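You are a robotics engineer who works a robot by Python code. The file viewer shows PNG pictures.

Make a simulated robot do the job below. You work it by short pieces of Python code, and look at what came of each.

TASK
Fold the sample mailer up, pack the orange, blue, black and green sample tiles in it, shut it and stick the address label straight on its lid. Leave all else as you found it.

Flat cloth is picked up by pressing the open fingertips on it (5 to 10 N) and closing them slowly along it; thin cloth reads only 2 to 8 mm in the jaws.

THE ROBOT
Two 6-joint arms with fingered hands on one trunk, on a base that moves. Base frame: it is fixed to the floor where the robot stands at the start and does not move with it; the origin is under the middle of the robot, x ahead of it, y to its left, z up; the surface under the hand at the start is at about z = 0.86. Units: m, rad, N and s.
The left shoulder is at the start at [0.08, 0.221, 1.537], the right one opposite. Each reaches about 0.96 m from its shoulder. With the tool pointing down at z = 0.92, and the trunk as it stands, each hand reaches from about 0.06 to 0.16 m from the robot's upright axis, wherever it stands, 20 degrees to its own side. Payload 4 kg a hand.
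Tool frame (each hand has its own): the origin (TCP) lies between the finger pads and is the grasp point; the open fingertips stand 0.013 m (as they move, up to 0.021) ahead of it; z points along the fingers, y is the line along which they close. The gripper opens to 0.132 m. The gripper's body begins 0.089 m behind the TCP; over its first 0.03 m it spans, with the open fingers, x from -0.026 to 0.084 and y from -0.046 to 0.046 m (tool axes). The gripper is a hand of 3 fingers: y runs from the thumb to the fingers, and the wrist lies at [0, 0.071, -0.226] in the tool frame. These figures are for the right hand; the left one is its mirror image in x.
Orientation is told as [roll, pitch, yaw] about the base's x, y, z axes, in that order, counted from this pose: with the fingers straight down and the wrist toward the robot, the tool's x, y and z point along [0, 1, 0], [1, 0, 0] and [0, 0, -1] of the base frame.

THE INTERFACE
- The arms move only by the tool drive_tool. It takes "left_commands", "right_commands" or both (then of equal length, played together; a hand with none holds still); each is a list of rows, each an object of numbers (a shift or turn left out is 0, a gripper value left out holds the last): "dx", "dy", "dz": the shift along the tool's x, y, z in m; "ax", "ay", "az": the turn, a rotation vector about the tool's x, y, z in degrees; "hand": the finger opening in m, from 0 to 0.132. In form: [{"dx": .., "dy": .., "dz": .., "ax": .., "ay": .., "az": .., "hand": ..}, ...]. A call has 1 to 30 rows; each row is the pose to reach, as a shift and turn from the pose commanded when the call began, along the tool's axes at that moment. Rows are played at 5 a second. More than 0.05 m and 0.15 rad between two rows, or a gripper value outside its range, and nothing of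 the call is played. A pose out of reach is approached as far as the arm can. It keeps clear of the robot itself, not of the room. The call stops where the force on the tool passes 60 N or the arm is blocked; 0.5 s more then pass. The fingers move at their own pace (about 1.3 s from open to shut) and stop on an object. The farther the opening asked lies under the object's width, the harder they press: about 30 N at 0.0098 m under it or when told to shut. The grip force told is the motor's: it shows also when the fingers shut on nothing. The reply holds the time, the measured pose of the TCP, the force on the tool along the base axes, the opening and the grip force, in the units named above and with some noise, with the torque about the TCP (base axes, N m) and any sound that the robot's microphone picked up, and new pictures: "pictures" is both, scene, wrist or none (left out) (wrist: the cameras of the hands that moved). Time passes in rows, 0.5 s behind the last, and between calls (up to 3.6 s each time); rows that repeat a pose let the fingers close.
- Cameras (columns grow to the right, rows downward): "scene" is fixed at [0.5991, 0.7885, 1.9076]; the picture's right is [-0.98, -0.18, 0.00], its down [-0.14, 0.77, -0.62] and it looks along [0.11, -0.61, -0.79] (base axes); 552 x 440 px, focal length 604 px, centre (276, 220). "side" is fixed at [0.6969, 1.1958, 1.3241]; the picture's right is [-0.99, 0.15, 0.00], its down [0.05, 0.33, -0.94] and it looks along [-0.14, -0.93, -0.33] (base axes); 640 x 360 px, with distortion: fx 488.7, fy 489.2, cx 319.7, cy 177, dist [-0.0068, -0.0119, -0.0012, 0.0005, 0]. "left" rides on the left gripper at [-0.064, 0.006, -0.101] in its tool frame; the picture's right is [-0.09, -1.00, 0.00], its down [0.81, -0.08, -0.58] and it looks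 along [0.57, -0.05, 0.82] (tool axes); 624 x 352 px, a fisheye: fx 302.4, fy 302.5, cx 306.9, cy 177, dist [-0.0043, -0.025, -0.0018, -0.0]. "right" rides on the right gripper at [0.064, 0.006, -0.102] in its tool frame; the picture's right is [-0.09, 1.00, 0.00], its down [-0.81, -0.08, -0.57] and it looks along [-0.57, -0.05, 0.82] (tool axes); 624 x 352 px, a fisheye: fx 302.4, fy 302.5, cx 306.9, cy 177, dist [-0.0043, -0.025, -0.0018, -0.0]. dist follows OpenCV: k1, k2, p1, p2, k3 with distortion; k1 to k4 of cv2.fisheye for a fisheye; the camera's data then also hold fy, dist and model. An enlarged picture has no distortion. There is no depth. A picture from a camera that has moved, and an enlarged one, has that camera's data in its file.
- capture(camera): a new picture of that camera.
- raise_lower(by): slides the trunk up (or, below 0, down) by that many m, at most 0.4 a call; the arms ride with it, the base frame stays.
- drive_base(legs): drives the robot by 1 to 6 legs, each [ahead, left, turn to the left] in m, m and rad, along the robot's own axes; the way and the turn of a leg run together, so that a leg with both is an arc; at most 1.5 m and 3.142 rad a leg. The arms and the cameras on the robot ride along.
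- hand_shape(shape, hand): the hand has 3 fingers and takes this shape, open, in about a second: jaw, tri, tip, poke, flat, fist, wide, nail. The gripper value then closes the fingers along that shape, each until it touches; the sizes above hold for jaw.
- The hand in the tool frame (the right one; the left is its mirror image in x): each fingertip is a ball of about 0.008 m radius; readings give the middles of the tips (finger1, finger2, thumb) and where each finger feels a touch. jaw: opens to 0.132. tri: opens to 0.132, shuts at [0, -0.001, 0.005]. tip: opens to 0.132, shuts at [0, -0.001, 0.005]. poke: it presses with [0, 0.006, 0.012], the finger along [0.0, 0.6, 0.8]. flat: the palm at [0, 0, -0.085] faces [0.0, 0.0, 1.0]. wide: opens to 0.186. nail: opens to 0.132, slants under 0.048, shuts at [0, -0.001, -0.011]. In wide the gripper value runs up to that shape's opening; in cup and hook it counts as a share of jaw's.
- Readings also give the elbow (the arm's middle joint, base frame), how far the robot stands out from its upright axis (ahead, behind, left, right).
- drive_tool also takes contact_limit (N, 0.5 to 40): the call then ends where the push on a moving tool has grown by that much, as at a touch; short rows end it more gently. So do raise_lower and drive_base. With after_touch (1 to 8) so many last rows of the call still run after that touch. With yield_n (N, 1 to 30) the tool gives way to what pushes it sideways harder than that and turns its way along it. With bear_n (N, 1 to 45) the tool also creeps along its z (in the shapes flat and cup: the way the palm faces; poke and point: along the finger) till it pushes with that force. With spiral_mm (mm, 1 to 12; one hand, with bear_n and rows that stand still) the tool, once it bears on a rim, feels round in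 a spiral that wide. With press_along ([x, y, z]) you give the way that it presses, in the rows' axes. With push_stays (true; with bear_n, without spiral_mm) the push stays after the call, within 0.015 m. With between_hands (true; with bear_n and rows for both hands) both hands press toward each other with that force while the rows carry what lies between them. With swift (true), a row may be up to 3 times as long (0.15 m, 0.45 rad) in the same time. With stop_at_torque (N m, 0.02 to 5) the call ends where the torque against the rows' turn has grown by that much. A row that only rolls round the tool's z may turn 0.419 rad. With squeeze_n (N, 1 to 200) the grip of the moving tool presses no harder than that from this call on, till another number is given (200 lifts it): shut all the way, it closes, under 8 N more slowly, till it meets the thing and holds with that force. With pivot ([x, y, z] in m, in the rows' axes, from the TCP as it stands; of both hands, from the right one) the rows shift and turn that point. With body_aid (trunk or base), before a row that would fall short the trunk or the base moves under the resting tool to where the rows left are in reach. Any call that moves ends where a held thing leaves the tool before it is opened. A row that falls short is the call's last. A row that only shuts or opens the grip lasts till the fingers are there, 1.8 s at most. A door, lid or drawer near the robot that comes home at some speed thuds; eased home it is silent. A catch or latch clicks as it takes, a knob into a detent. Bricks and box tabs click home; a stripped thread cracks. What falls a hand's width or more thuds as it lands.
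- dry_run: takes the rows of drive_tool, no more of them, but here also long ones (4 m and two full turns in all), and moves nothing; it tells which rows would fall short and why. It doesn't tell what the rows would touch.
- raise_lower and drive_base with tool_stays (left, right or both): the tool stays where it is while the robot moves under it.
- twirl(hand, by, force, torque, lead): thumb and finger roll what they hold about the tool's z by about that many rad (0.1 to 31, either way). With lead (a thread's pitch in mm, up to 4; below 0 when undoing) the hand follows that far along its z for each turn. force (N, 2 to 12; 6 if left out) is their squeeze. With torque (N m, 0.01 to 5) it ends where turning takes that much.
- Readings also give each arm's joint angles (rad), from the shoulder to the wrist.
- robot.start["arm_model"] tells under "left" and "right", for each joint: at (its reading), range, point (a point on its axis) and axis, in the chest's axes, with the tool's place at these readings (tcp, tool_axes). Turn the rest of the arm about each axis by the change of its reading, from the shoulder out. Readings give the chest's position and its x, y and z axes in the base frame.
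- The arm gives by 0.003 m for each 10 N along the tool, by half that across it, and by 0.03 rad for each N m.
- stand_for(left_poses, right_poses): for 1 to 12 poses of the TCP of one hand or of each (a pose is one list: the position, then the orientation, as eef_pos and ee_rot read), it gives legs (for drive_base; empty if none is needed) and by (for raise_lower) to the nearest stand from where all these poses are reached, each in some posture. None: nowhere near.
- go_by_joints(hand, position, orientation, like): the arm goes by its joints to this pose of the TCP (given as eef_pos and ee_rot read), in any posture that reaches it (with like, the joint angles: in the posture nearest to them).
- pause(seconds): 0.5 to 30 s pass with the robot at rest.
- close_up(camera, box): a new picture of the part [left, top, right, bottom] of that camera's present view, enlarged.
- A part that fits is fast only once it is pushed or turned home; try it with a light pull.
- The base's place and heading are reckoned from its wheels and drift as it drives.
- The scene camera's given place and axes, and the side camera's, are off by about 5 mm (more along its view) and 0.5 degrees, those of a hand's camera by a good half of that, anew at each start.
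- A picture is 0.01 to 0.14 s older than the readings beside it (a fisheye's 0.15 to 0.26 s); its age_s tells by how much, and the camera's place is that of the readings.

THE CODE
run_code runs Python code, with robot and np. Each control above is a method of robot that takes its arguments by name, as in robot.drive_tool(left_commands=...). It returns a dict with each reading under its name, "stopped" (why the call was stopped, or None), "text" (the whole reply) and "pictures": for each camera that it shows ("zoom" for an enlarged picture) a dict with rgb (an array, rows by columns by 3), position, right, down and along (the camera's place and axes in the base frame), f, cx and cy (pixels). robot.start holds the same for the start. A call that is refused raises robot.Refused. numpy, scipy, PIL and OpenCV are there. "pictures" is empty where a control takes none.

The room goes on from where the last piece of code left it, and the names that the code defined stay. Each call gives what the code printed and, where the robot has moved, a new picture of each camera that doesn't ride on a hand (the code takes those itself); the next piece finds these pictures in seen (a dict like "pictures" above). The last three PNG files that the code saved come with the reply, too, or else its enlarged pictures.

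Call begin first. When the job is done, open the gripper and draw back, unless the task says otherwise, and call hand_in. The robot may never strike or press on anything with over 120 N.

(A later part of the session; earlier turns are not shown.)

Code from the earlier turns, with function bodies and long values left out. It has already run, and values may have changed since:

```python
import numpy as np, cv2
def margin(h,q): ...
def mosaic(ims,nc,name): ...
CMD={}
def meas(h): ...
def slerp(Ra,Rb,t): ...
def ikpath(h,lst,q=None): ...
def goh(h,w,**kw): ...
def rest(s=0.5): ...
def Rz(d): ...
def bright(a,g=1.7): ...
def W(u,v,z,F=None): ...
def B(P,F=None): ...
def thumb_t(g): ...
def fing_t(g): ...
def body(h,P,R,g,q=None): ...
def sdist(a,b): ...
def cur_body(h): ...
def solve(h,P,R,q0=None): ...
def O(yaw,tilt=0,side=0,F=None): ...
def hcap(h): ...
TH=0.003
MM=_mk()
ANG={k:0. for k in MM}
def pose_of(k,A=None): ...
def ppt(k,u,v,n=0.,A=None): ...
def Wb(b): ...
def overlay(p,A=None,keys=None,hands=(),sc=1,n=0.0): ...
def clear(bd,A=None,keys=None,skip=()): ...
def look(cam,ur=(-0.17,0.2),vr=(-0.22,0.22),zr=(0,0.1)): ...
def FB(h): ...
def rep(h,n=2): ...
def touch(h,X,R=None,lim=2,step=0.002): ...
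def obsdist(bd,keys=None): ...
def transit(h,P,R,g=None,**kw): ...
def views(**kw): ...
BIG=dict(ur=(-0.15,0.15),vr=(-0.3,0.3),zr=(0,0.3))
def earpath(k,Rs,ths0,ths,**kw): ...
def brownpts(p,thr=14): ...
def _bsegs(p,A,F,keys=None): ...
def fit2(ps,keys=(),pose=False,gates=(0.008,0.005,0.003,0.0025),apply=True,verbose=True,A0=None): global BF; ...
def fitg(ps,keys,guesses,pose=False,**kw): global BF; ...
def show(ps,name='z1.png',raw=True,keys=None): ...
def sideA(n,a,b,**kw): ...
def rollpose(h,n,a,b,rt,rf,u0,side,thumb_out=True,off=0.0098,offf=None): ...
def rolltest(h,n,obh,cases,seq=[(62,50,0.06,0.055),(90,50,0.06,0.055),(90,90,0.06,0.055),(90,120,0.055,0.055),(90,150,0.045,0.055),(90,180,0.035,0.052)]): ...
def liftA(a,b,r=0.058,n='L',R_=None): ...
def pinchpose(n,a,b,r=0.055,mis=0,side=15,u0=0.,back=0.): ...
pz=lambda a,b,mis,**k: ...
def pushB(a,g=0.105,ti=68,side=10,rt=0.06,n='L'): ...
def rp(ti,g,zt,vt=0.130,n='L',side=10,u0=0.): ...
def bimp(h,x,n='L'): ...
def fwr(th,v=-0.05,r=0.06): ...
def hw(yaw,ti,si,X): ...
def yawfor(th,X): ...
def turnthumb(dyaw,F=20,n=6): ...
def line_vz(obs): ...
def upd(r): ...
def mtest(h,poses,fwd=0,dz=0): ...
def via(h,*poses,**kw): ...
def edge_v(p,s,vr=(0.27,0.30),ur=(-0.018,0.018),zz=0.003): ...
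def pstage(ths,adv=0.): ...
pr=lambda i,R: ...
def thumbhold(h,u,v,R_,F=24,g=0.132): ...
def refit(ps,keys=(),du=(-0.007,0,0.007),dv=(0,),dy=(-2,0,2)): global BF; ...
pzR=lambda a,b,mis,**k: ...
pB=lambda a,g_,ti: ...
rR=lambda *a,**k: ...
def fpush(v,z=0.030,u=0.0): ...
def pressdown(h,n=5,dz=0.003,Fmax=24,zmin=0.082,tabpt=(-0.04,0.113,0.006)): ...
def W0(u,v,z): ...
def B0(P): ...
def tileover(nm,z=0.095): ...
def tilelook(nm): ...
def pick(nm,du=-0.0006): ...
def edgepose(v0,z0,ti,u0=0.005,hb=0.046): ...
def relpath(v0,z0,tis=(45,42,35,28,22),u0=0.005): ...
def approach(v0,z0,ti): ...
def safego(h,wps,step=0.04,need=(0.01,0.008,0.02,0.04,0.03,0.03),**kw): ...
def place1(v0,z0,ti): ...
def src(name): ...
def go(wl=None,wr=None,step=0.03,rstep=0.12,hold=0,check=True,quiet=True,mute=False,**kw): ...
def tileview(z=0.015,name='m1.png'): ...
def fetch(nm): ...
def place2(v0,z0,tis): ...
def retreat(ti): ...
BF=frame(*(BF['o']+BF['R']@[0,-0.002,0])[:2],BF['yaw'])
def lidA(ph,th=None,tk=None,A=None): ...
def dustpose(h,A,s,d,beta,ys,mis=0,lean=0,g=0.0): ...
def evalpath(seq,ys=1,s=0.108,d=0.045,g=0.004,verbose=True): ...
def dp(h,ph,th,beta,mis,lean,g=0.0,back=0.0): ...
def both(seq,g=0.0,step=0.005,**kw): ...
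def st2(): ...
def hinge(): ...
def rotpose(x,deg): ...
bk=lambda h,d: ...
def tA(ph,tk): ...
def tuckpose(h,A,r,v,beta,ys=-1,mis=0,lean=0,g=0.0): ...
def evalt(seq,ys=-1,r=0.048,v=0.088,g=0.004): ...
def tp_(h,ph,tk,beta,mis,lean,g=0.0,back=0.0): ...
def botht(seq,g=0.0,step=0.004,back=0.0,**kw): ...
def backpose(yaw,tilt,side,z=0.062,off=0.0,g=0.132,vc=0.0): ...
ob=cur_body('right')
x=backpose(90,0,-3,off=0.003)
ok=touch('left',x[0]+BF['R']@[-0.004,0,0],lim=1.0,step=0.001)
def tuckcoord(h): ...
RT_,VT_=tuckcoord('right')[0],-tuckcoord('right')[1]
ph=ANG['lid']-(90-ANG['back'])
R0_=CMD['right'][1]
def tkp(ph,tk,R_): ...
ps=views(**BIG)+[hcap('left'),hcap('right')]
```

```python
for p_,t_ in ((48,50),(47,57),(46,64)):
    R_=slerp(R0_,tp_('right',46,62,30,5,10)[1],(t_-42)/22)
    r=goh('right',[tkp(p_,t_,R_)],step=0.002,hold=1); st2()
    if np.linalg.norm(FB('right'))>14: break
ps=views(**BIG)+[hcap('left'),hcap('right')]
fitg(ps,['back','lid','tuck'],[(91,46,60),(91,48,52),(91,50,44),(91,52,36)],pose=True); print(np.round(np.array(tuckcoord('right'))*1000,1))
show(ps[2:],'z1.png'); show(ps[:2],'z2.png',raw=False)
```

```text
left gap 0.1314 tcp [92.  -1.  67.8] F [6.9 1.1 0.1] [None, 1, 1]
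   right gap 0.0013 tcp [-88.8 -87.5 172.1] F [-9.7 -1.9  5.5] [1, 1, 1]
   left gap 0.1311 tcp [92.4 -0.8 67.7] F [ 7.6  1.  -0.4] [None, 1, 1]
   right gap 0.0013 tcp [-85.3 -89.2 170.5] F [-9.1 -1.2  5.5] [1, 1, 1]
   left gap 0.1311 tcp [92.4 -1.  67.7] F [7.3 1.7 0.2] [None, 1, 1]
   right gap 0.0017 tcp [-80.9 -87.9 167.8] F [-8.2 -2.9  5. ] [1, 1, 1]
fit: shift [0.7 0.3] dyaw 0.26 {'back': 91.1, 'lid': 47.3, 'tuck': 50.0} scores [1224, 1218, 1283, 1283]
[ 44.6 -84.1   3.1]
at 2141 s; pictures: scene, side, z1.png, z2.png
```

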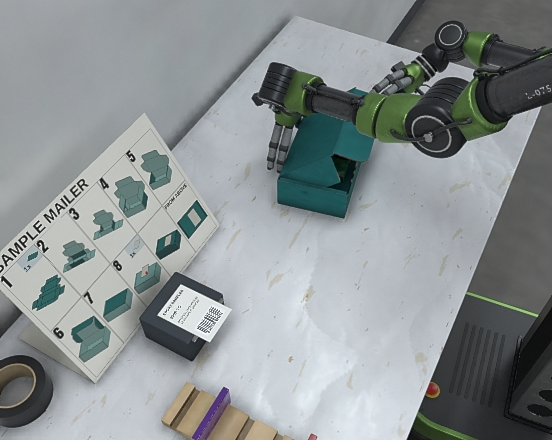

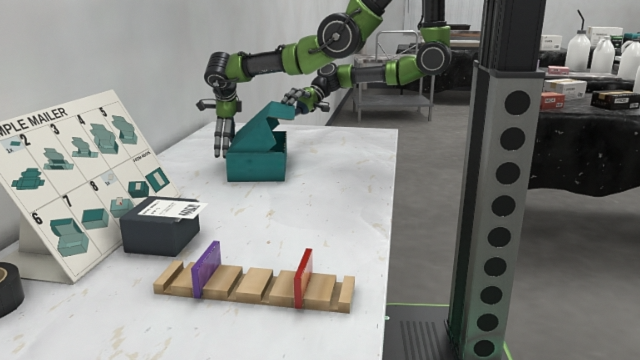

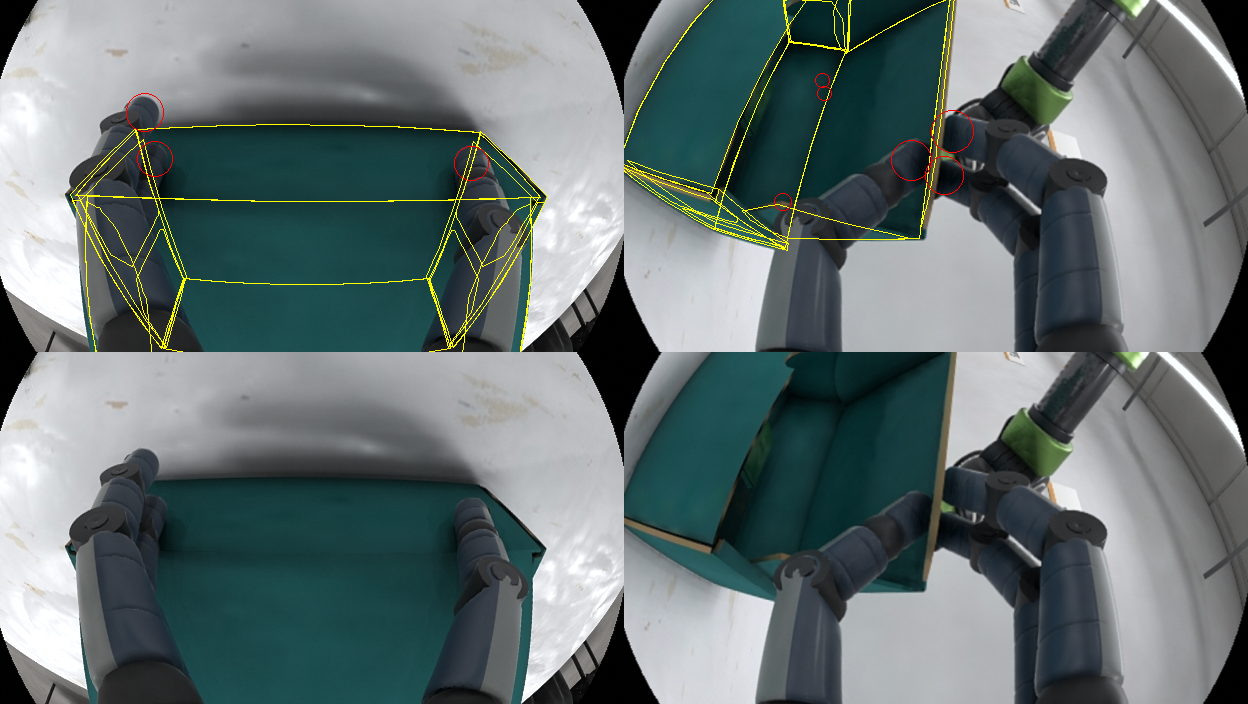

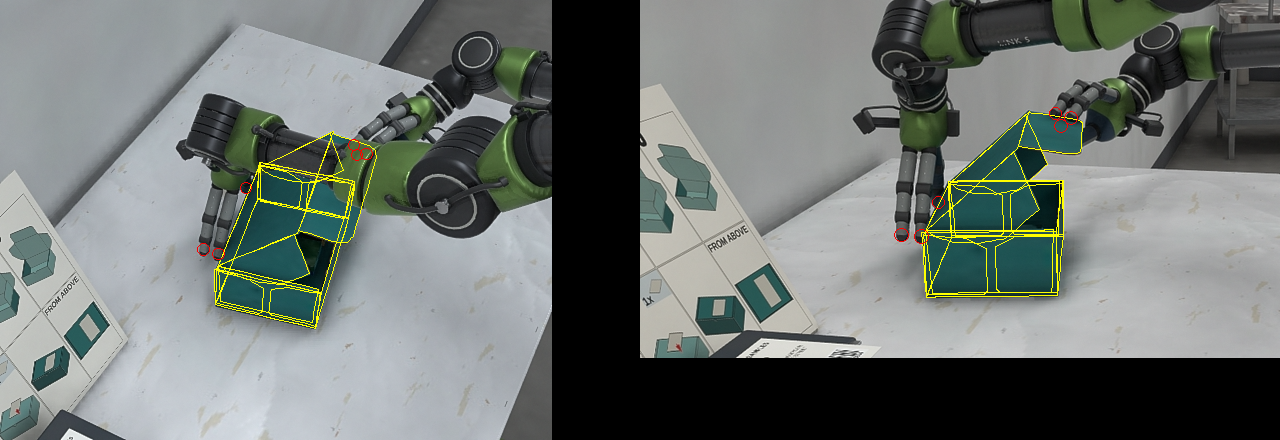

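```python
R1_=CMD['right'][1]; R2_=tp_('right',46,76,32,2,18)[1]
x=tkp(44.5,87,R2_); qs,e,m=ikpath('right',[x]); print(e,m,clear(body('right',x[0],x[1],0.004,qs[-1]),tA(46,78),keys=[k for k in MM if k!='tuck'])[:3])
for p_,t_ in ((45.5,72),(45,80),(44.5,87)):
    R_=slerp(R1_,R2_,(t_-64)/23)
    r=goh('right',[tkp(p_,t_,R_)],step=0.002,hold=1); st2()
    if np.linalg.norm(FB('right'))>14: break
ps=views(**BIG)+[hcap('left'),hcap('right')]
fitg(ps,['back','lid','tuck'],[(91,45,80),(91,46,72),(91,47,64)],pose=True); print(np.round(np.array(tuckcoord('right'))*1000,1))
show(ps[2:],'z1.png'); show(ps[:2],'z2.png',raw=False)
```

```text
3.168678299901018e-07 0.9311101761482242 [(0.0078, 'dustR', 't1'), (0.0206, 'lid', 'ftip'), (0.0254, 'spR', 't1')]
   left gap 0.1307 tcp [91.5 -1.4 67.4] F [ 7.2  1.7 -0. ] [None, 1, 1]
   right gap 0.0018 tcp [-75.4 -86.8 162.8] F [-7.2 -2.1  5.4] [1, 1, 1]
   left gap 0.1312 tcp [91.4 -1.6 67.6] F [7.  1.  0.3] [None, 1, 1]
   right gap 0.0015 tcp [-72.1 -88.3 158. ] F [-7.7 -2.7  5.2] [1, 1, 1]
   left gap 0.1310 tcp [91.4 -1.6 67.5] F [6.6 0.9 0.5] [None, 1, 1]
   right gap 0.0016 tcp [-67.8 -88.3 157.5] F [-6.9 -2.1  5.5] [1, 1, 1]
fit: shift [ 0.3 -0.6] dyaw 0.07 {'back': 92.7, 'lid': 40.6, 'tuck': 81.9} scores [1498, 1502, 1507]
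[ 46.8 -84.1   2.8]
at 2148 s; pictures: scene, side, z1.png, z2.png
```

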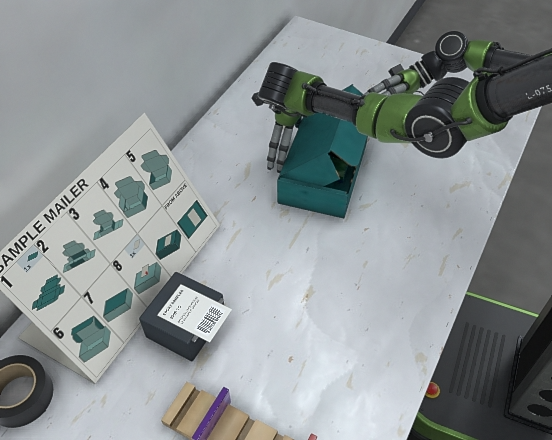

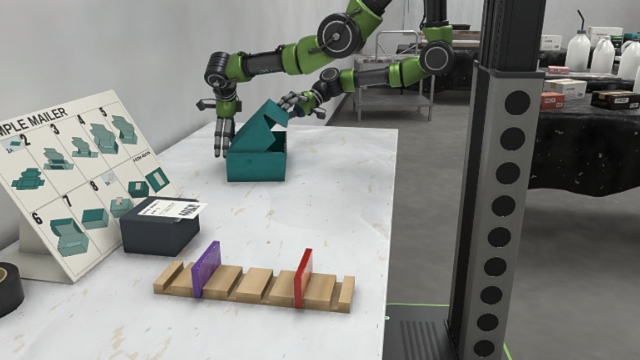

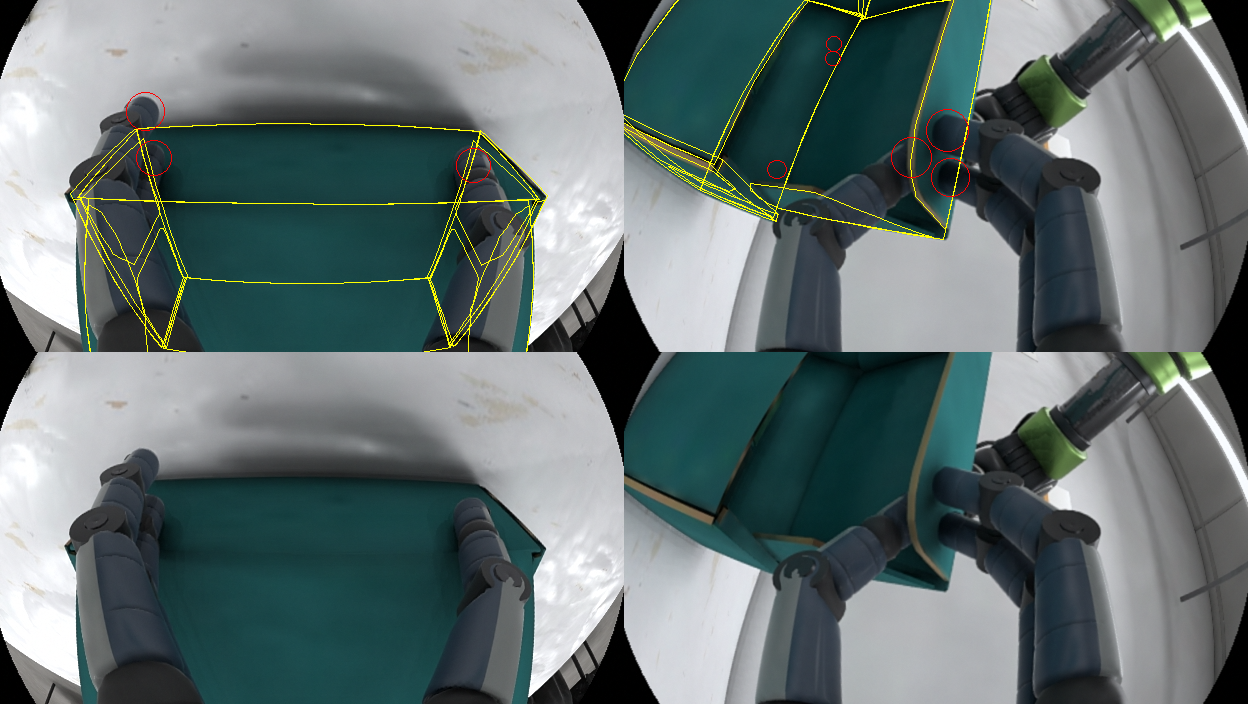

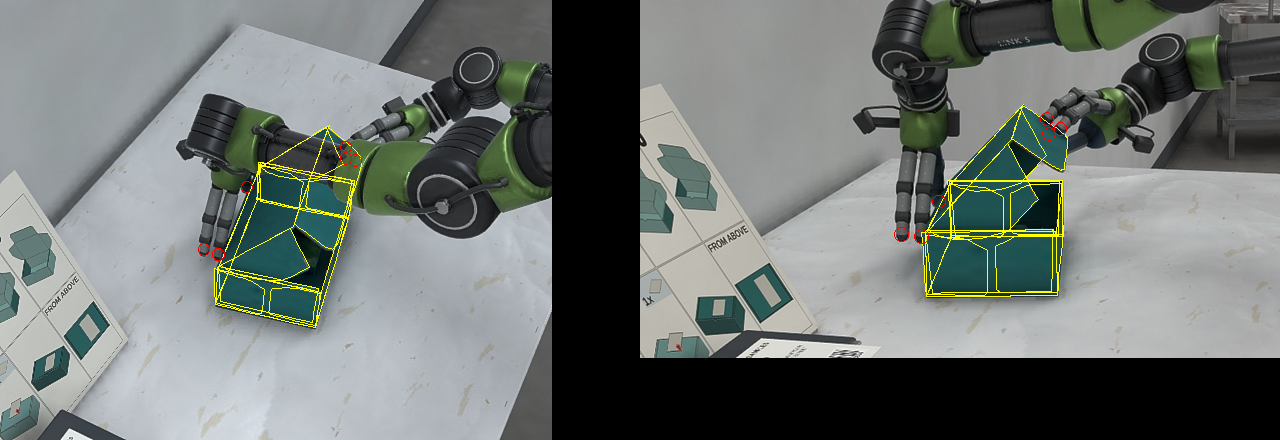

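```python
for p_,t_ in ((45,76),(45.5,66),(46,60),(46,54),(46,48)):
    R_=slerp(R1_,R2_,max(0,(t_-58)/29))
    r=goh('right',[tkp(p_,t_,R_)],step=0.003,hold=1); rest(); F=FB('right'); print(t_,np.round(F,1))
    if F[0]>-0.9: break
goh('right',[(None,None,0.012)],hold=2); goh('right',[(None,None,0.028)],hold=3); st2()
r=goh('right',[bk('right',0.045)],step=0.006,contact_limit=4); st2()
ps=views(**BIG)+[hcap('left'),hcap('right')]
fitg(ps,['back','lid','tuck'],[(92,42,56),(92,44,48),(92,40,62)],pose=True)
show(ps[2:],'z1.png'); show(ps[:2],'z2.png',raw=False)
```

```text
76 [-3.  -0.3  2.7]
66 [-0.5  0.5  1.8]
   left gap 0.1315 tcp [87.6 -1.7 66.6] F [ 1.7 -0.5  1. ] [None, None, 1]
   right gap 0.0287 tcp [-78.4 -88.2 166.6] F [ 0.1 -0.2 -0.2] []
   left gap 0.1312 tcp [87.6 -1.8 66.5] F [ 1.9 -0.2  1. ] [None, None, 1]
   right gap 0.0287 tcp [-102.6 -126.   164.8] F [-0.   0.2 -0.3] []
fit: shift [-1.3  0.1] dyaw -0.04 {'back': 93.7, 'lid': 41.0, 'tuck': 57.0} scores [1192, 1227, 1181]
at 2158 s; pictures: scene, side, z1.png, z2.png
```

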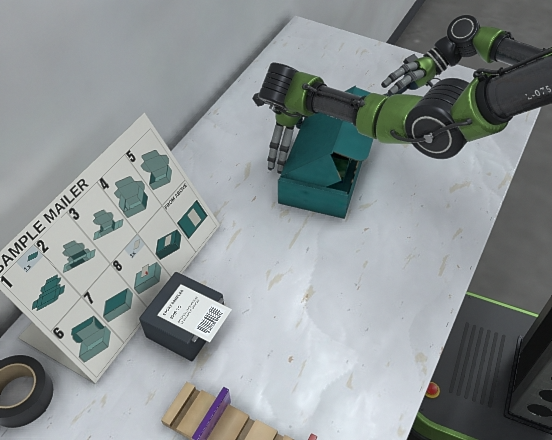

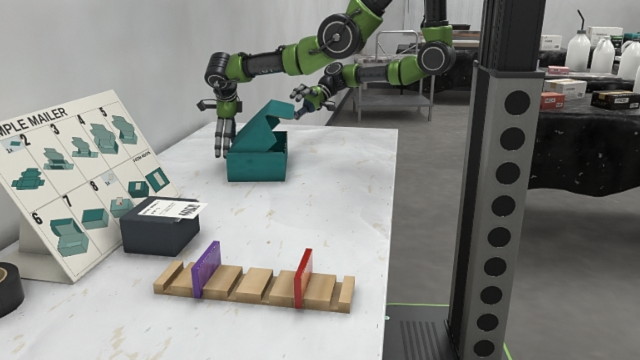

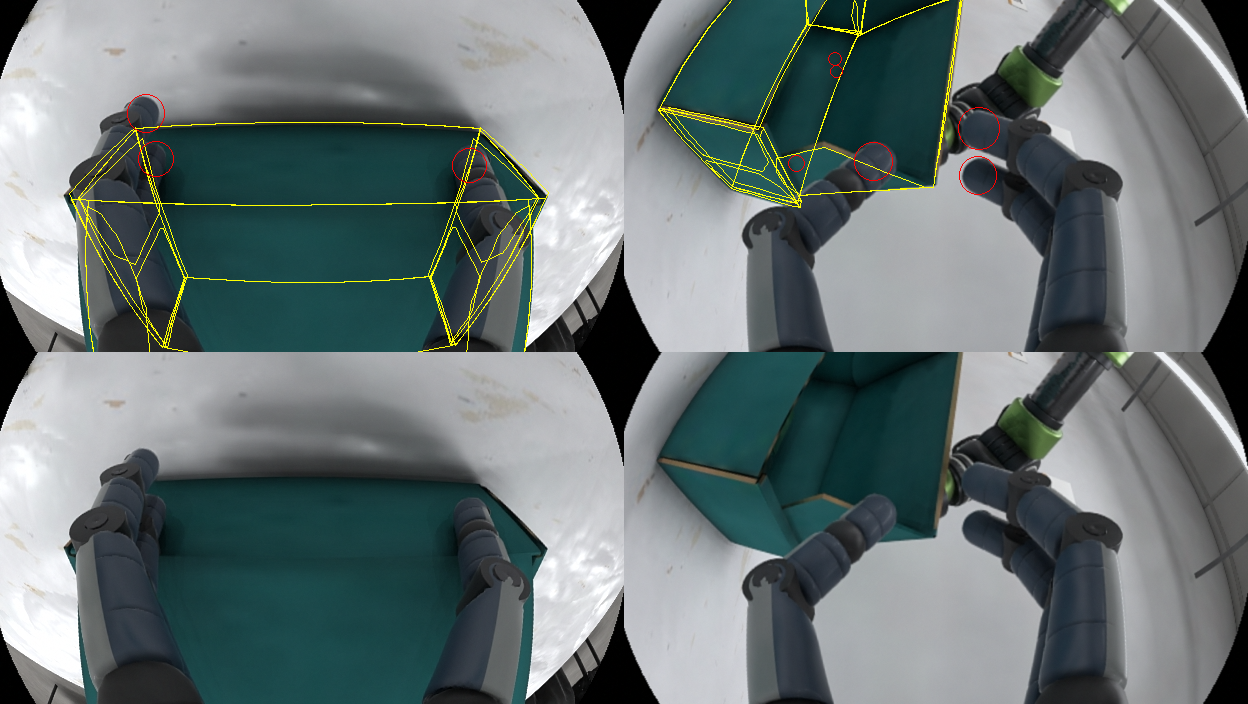

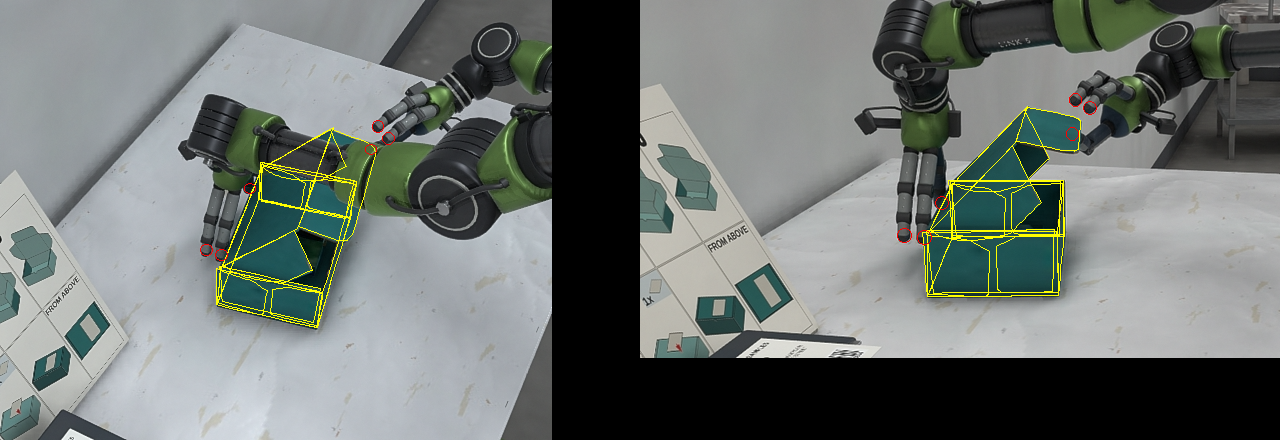

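```python
VV=-0.025; GV=0.05
def vpose(ph,tk,tilt,r=0.05,off=0.0,g=GV,yaw=0,A0=None):
    A=lidA(ph,None,tk,A0); R_=O(yaw,tilt,0); T=Wb(ppt('tuck',0.303+r,VV,-(0.0095+off),A)); return (T-R_@thumb_t(g),R_,g)
def vinfo(x,ph,tk,q=None):
    A=lidA(ph,None,tk)
    if q is None: q=solve('right',x[0],x[1]); e=0
    else: qs,e,m=ikpath('right',[x,x],q=q); q=qs[-1]
    if q is None: print('none'); return None
    bd=body('right',*x,q); F=B(x[0]+x[1]@fing_t(x[2])); T=B(x[0]+x[1]@thumb_t(x[2])); Rk,t=pose_of('lid',A); c=(F-t)@Rk
    print(ph,tk,'e%.3f m%.2f'%(e,margin('right',q)),'T',np.round(T*1000),'F s %.0f gap %.1f'%((c[0]-0.154)*1000,(-(c[2]-TH/2)-0.0095)*1000),'tip',np.round(ppt('tuck',0.375,0,-0.0015,A)[[0,2]]*1000,1),clear(bd,A,skip=('ttip','ftip'))[:2],'arms %.3f'%sdist(bd,cur_body('left'))[0],np.round(q,1)); return q
q=None
for ph,tk,ti in ((45,57,48),(46,70,46),(47,82,44),(48,92,42),(50,100,40),(54,106,38),(58,108,38),(62,108,38),(65,107,38)):
    q=vinfo(vpose(ph,tk,ti),ph,tk,q)
```

```text
45 57 e0.000 m0.11 T [-84. -25. 183.] F s 187 gap 20.2 tip [-104.1  170.2] [(0.0038, 'tuck', 't2'), (0.0465, 'lid', 'f2')] arms 0.050 [-0.5 -0.   0.   2.1 -0.1 -1.9  0.4]
46 70 e0.000 m0.12 T [-84. -25. 168.] F s 174 gap 13.2 tip [-100.6  151.6] [(0.0054, 'tuck', 't2'), (0.0323, 'lid', 'f2')] arms 0.054 [-0.5 -0.   0.   2.  -0.  -1.9  0.4]
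47 82 e0.000 m0.11 T [-82. -25. 156.] F s 161 gap 8.6 tip [-93.9 135.8] [(0.0065, 'tuck', 't2'), (0.0197, 'lid', 'f2')] arms 0.057 [-0.5 -0.   0.   2.  -0.  -1.9  0.4]
48 92 e0.000 m0.11 T [-78. -25. 146.] F s 149 gap 6.2 tip [-86.2 123.8] [(0.0071, 'tuck', 't2'), (0.012, 'lid', 'f2')] arms 0.054 [-0.5  0.   0.   1.9 -0.  -1.9  0.4]
50 100 e0.000 m0.10 T [-75. -25. 136.] F s 137 gap 4.9 tip [-79.4 112.5] [(0.0073, 'tuck', 't2'), (0.0104, 'lid', 'f2')] arms 0.050 [-0.5  0.   0.   1.9 -0.  -1.9  0.4]
54 106 e0.000 m0.10 T [-75. -25. 122.] F s 125 gap 3.4 tip [-74.6  98.8] [(0.0072, 'tuck', 't2'), (0.0094, 'lid', 'f2')] arms 0.046 [-0.5  0.1  0.   1.8  0.  -1.9  0.4]
58 108 e0.000 m0.14 T [-76. -25. 111.] F s 119 gap 2.1 tip [-73.2  87.8] [(0.007, 'tuck', 't2'), (0.0084, 'lid', 'f2')] arms 0.045 [-0.5  0.   0.   1.8  0.  -1.9  0.4]
62 108 e0.000 m0.17 T [-78. -25. 101.] F s 115 gap 0.3 tip [-73.5  77.6] [(0.0068, 'tuck', 't2'), (0.0069, 'lid', 'f2')] arms 0.045 [-0.5  0.   0.   1.8  0.  -1.8  0.4]
65 107 e0.000 m0.19 T [-79. -25.  93.] F s 112 gap -1.3 tip [-74.6  70.2] [(0.0054, 'lid', 'f2'), (0.0067, 'tuck', 't2')] arms 0.046 [-0.5  0.   0.   1.8  0.  -1.8  0.4]
at 2158 s; pictures: none, as the robot has not moved
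```

```python
VV=-0.033; ph=ANG['lid']-(90-ANG['back'])
x=vpose(ph,57,51,off=0.028); transit('right',*x); rest()
goh('right',[(None,None,GV)],squeeze_n=200)
r=goh('right',[vpose(ph,57,49,off=0.004)],step=0.006,contact_limit=2); 
for p_,t_,ti in ((45.5,66,47),(46.5,78,45),(48,90,43),(50,100,41)):
    r=goh('right',[vpose(p_,t_,ti)],step=0.003,hold=1); st2()
    if np.linalg.norm(FB('right'))>14: break
ps=views(**BIG)+[hcap('left'),hcap('right')]
fitg(ps,['back','lid','tuck'],[(92,47,96),(92,50,88),(92,54,80)],pose=True); rep('right',1)
show(ps[2:],'z1.png'); show(ps[:2],'z2.png',raw=False)
```

```text
left gap 0.1311 tcp [89.6 -1.4 66.2] F [ 0.8 -0.1  0.2] [None, None, 1]
   right gap 0.0501 tcp [-65.1 -32.3 202. ] F [-1.2  0.9  1.6] [None, None, 1]
   left gap 0.1313 tcp [89.5 -1.4 66.3] F [ 0.9 -0.  -0. ] [None, None, 1]
   right gap 0.0489 tcp [-63.  -33.  186.9] F [-1.9  0.8  2. ] [None, None, 1]
   left gap 0.1314 tcp [89.5 -1.4 66.4] F [ 1.  -0.3  0.2] [None, None, 1]
   right gap 0.0496 tcp [-58.8 -33.  173.9] F [-2.9 -0.4  2.7] [None, None, 1]
   left gap 0.1317 tcp [89.5 -1.4 66.4] F [1.4 0.4 0.3] [None, None, 1]
   right gap 0.0493 tcp [-53.4 -33.5 160.5] F [-3.2 -0.9  2.5] [None, None, 1]
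fit: shift [-0.4  0.7] dyaw -0.21 {'back': 90.3, 'lid': 54.9, 'tuck': 90.3} scores [956, 1042, 1045]
right tcp [-52.4 -34.2 160.4] f1 [-24.3 -22.4 178.4] f2 [-23.7 -45.7 177.1] th [-75.5 -34.3 134.5] F [-2.5 -0.8  1.6] [None, None, [-0.0023, -0.0357, 0.0141]]
at 2179 s; pictures: scene, side, z1.png, z2.png
```

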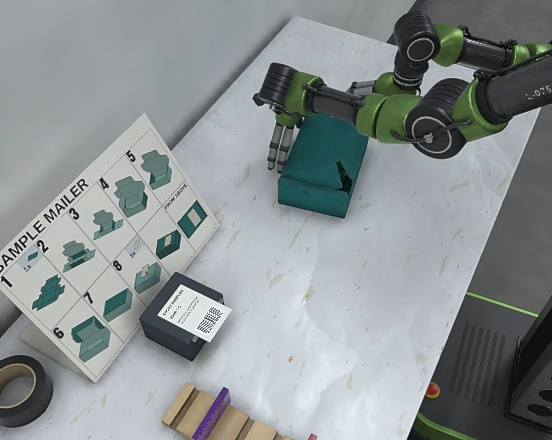

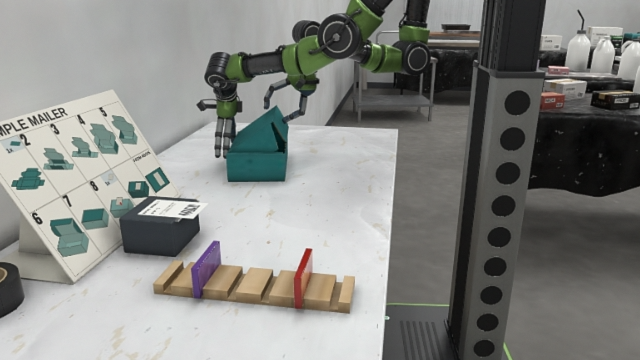

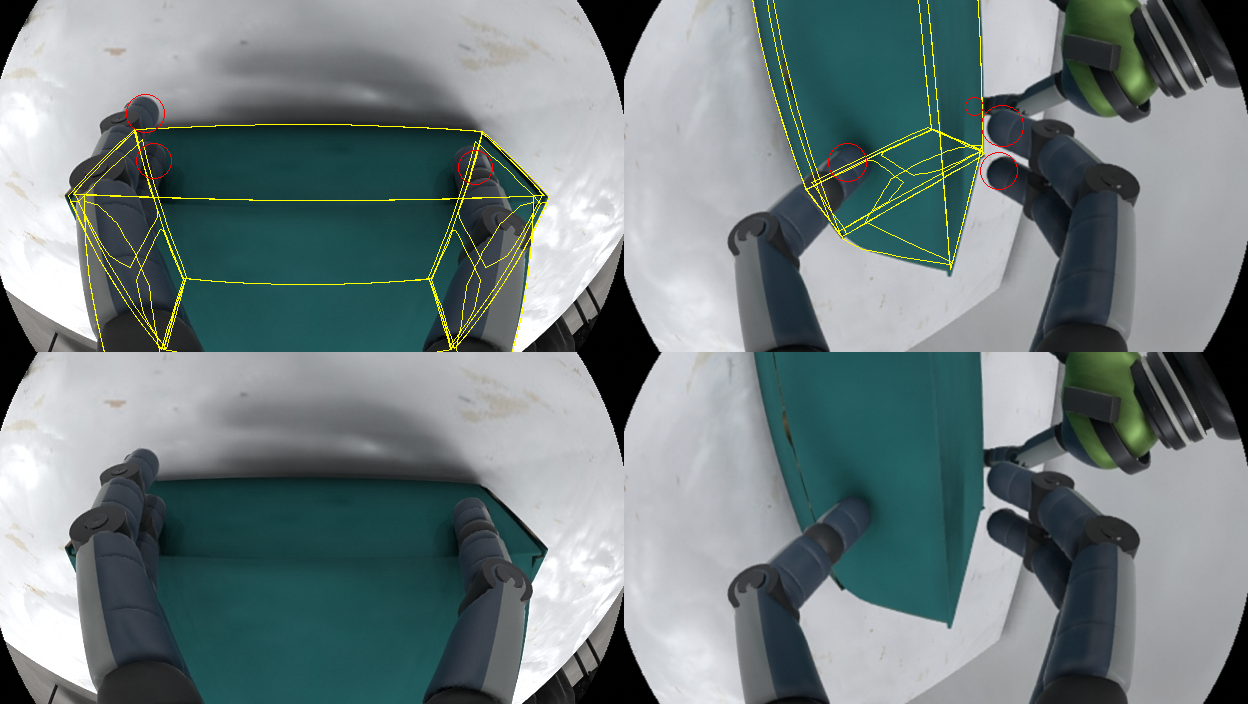

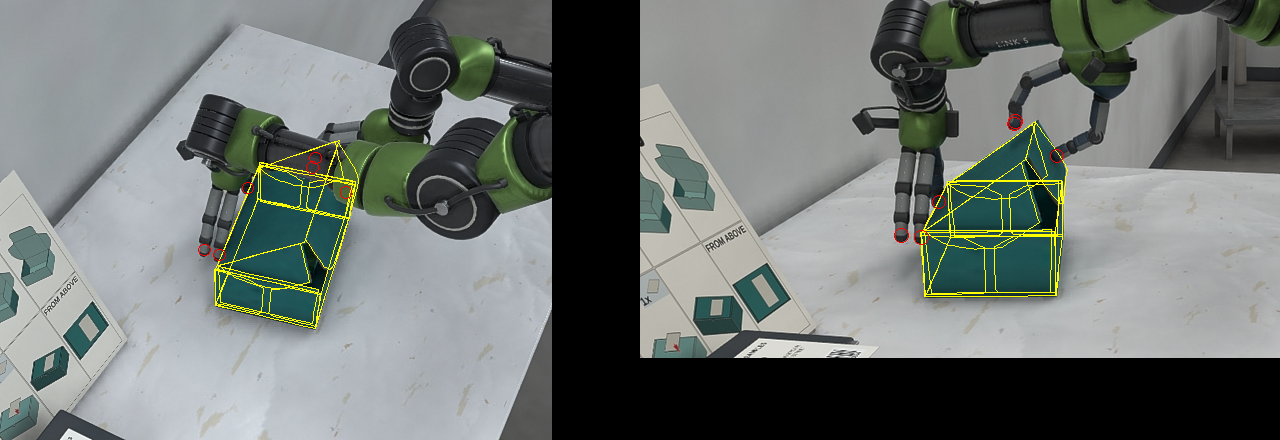

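```python
def thumbcoord():
    T=np.mean([B(np.array(rest()['right_fingertips'],float)[2]@meas('right')[1].T+meas('right')[0]) for i in range(2)],0); Rk,t=pose_of('tuck'); c=(T-t)@Rk; return c[0]-0.303,-(c[2]-TH/2)-0.0095
def cmdcoord():
    P,R_,g=CMD['right']; T=B(P+R_@thumb_t(g)); Rk,t=pose_of('tuck'); c=(T-t)@Rk; return c[0]-0.303,-(c[2]-TH/2)-0.0095
print(np.round(np.array(thumbcoord())*1000,1),np.round(np.array(cmdcoord())*1000,1))
r_,o_=cmdcoord(); ph=ANG['lid']-(90-ANG['back'])
for p_,t_,ti in ((ph,97,40),(ph,104,39)):
    r=goh('right',[vpose(p_,t_,ti,r_,o_)],step=0.002,hold=1); st2()
ps=views(**BIG)+[hcap('left'),hcap('right')]
fitg(ps,['front','back','lid','tuck'],[(89,90,55,103),(89,90,57,98),(89,92,53,106)],pose=True); rep('right',1)
print('tip',np.round(ppt('tuck',0.375,0,-0.0015)*1000,1),'wall',np.round(ppt('front',-0.156,0,0.0015)*1000,1))
z1=look('side',(-0.11,-0.03),(0.0,0.13),(0.05,0.15)); z2=look('scene',(-0.11,-0.03),(0.03,0.13),(0.05,0.15))
mosaic([overlay(z,hands=(),keys=['front','tuck','lid']) for z in (z1,z2)]+[bright(z['rgb'],1.5) for z in (z1,z2)],2,'m1.png'); show(ps[2:],'z1.png')
```

```text
[41.1 -1.4] [39.7 -1.4]
   left gap 0.1290 tcp [89.9 -2.  66.2] F [ 0.9 -0.1  0.4] [None, None, 1]
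   right gap 0.0489 tcp [-49.  -32.4 157.6] F [-2.7 -1.1  2.3] [None, None, 1]
   left gap 0.1315 tcp [90.1 -1.9 66.6] F [1.9 0.2 1. ] [None, 1, 1]
   right gap 0.0497 tcp [-44.8 -30.8 154.8] F [-2.8 -0.8  2.2] [None, None, 1]
fit: shift [0.3 0.5] dyaw -0.16 {'front': 88.9, 'back': 89.7, 'lid': 56.0, 'tuck': 95.8} scores [1423, 1455, 1441]
right tcp [-44.7 -31.6 154.7] f1 [-15.9 -19.9 171.7] f2 [-15.4 -43.2 170.3] th [-67.8 -31.1 129.7] F [-3.5 -0.6  2.8] [None, None, [0.0, -0.0304, 0.0106]]
tip [-81.3   0.  100. ] wall [-77.    0.   80.5]
at 2185 s; pictures: scene, side, m1.png, z1.png
```

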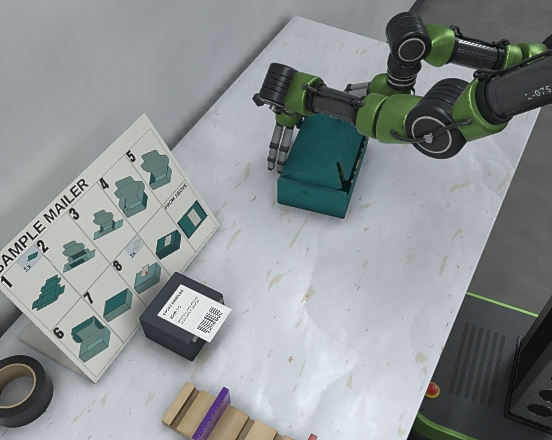

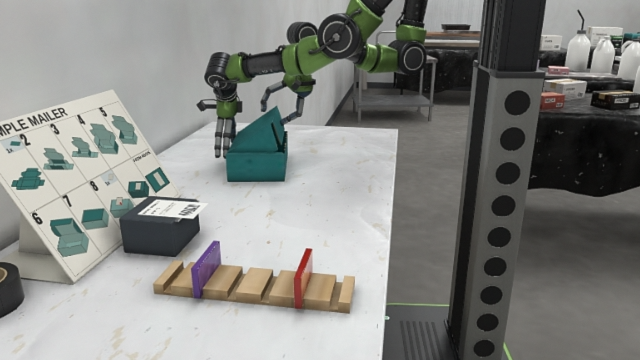

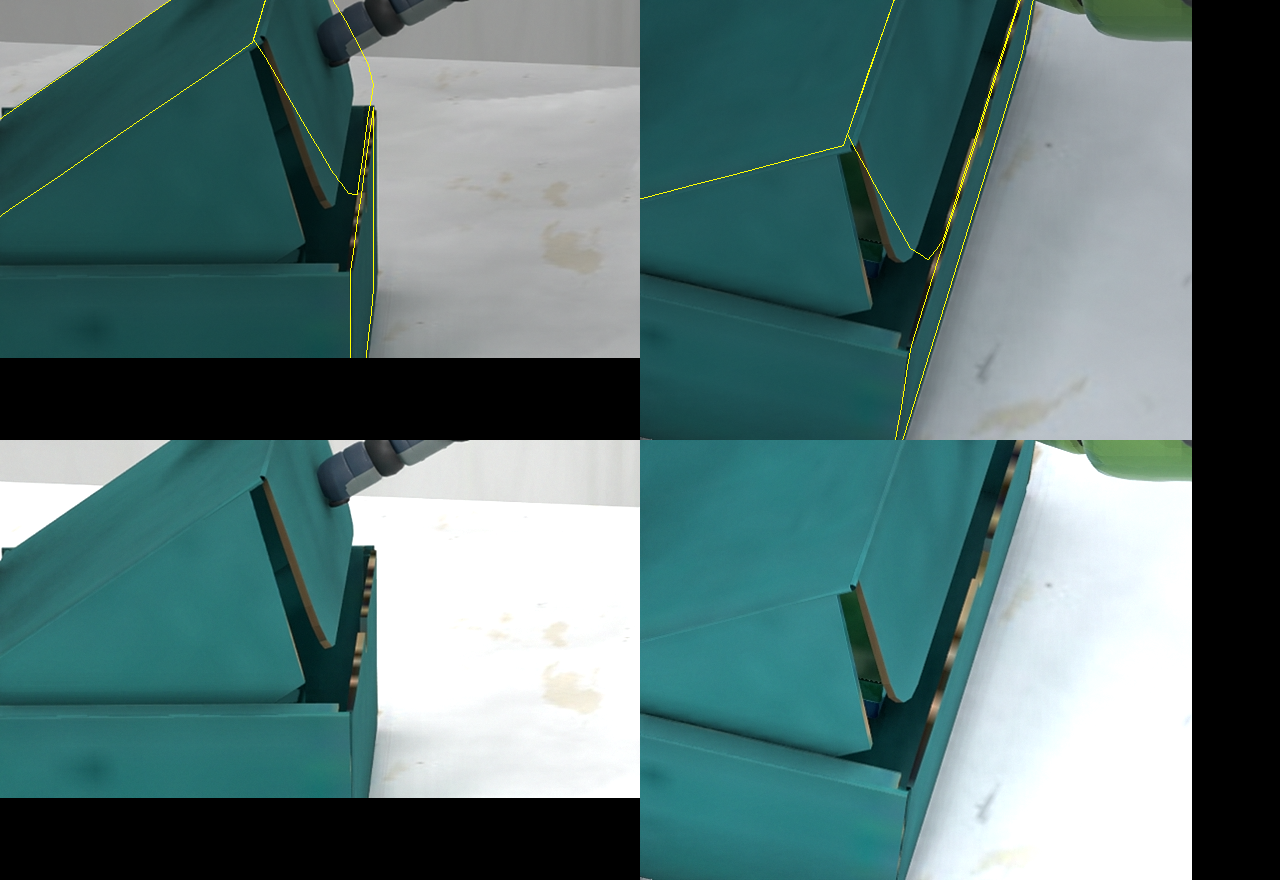

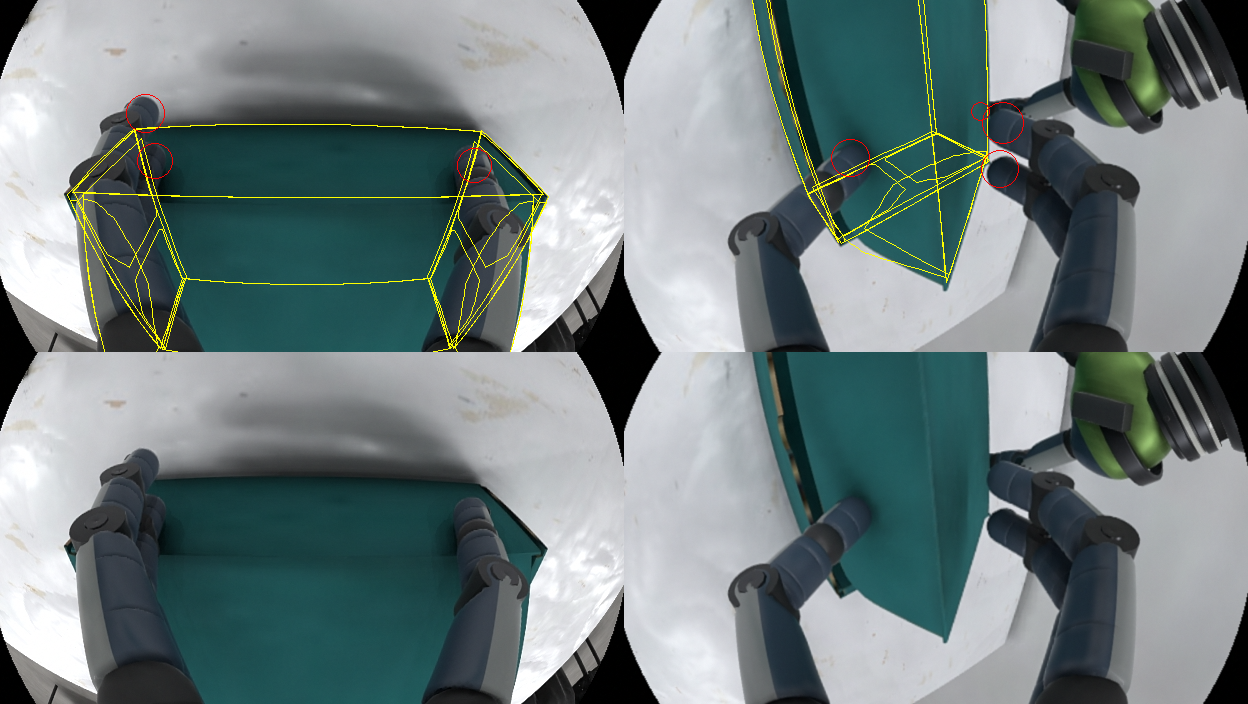

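```python
ANG['tuck']=104.0
r_,o_=cmdcoord(); ph=ANG['lid']-(90-ANG['back']); print(r_,o_,ph)
q=None
for p_,ti in ((ph,38),(60,37),(64,37),(68,37)): q=vinfo(vpose(p_,104,ti,r_,o_,0.042),p_,104,q)
r=goh('right',[vpose(ph,104,38,r_,o_,0.042)],step=0.002,hold=2); st2()
ims=[]
for p_ in (59,62,65):
    r=goh('right',[vpose(p_,104,37,r_,o_,0.042)],step=0.002,hold=1); st2()
    ims.append(bright(look('side',(-0.11,-0.03),(0.0,0.13),(0.05,0.15))['rgb'],1.5))
    if FB('right')[2]>10: break
ims.append(bright(look('scene',(-0.11,-0.03),(0.03,0.13),(0.05,0.15))['rgb'],1.5))
mosaic(ims,2,'m1.png')
```

```text
0.03861932106895649 -0.0004556205419904199 55.67216982426415
55.67216982426415 104 e0.000 m0.09 T [-67. -33. 129.] F s 130 gap 6.4 tip [-72.   95.5] [(0.0067, 'tuck', 't2'), (0.0127, 'lid', 'f2')] arms 0.052 [-0.5  0.1  0.   1.8  0.  -1.9  0.4]
60 104 e0.000 m0.10 T [-71. -33. 118.] F s 125 gap 4.5 tip [-72.9  84.2] [(0.0066, 'tuck', 't2'), (0.0111, 'lid', 'f2')] arms 0.049 [-0.5  0.1  0.   1.8  0.  -1.9  0.4]
64 104 e0.000 m0.13 T [-73. -33. 108.] F s 121 gap 2.7 tip [-72.9  73.7] [(0.0064, 'tuck', 't2'), (0.0095, 'lid', 'f2')] arms 0.049 [-0.5  0.   0.   1.8  0.  -1.9  0.4]
68 104 e0.000 m0.16 T [-75. -33.  97.] F s 117 gap 0.6 tip [-72.2  63.2] [(0.0062, 'tuck', 't2'), (0.0077, 'lid', 'f2')] arms 0.049 [-0.5  0.   0.   1.8  0.  -1.8  0.4]
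   left gap 0.1312 tcp [89.9 -2.  66.6] F [ 1.2 -0.4  1.2] [None, 1, 1]
   right gap 0.0423 tcp [-48.1 -32.5 151.7] F [-1.5 -0.   1.9] [None, None, 1]
   left gap 0.1315 tcp [89.9 -2.1 66.7] F [2.1 0.4 0.7] [None, 1, 1]
   right gap 0.0416 tcp [-50.1 -32.4 144.3] F [-2.2 -0.1  2.2] [None, None, 1]
   left gap 0.1310 tcp [90.  -2.2 66.7] F [ 1.6 -0.1  0.5] [None, 1, 1]
   right gap 0.0425 tcp [-51.6 -31.5 135.7] F [-2.  -0.5  2. ] [1, 1, 1]
   left gap 0.1315 tcp [90.  -2.  66.6] F [1.4 0.  0.9] [None, 1, 1]
   right gap 0.0424 tcp [-52.7 -32.  127.2] F [-1.9 -0.3  2.4] [1, 1, 1]
at 2193 s; pictures: scene, side, m1.png
```

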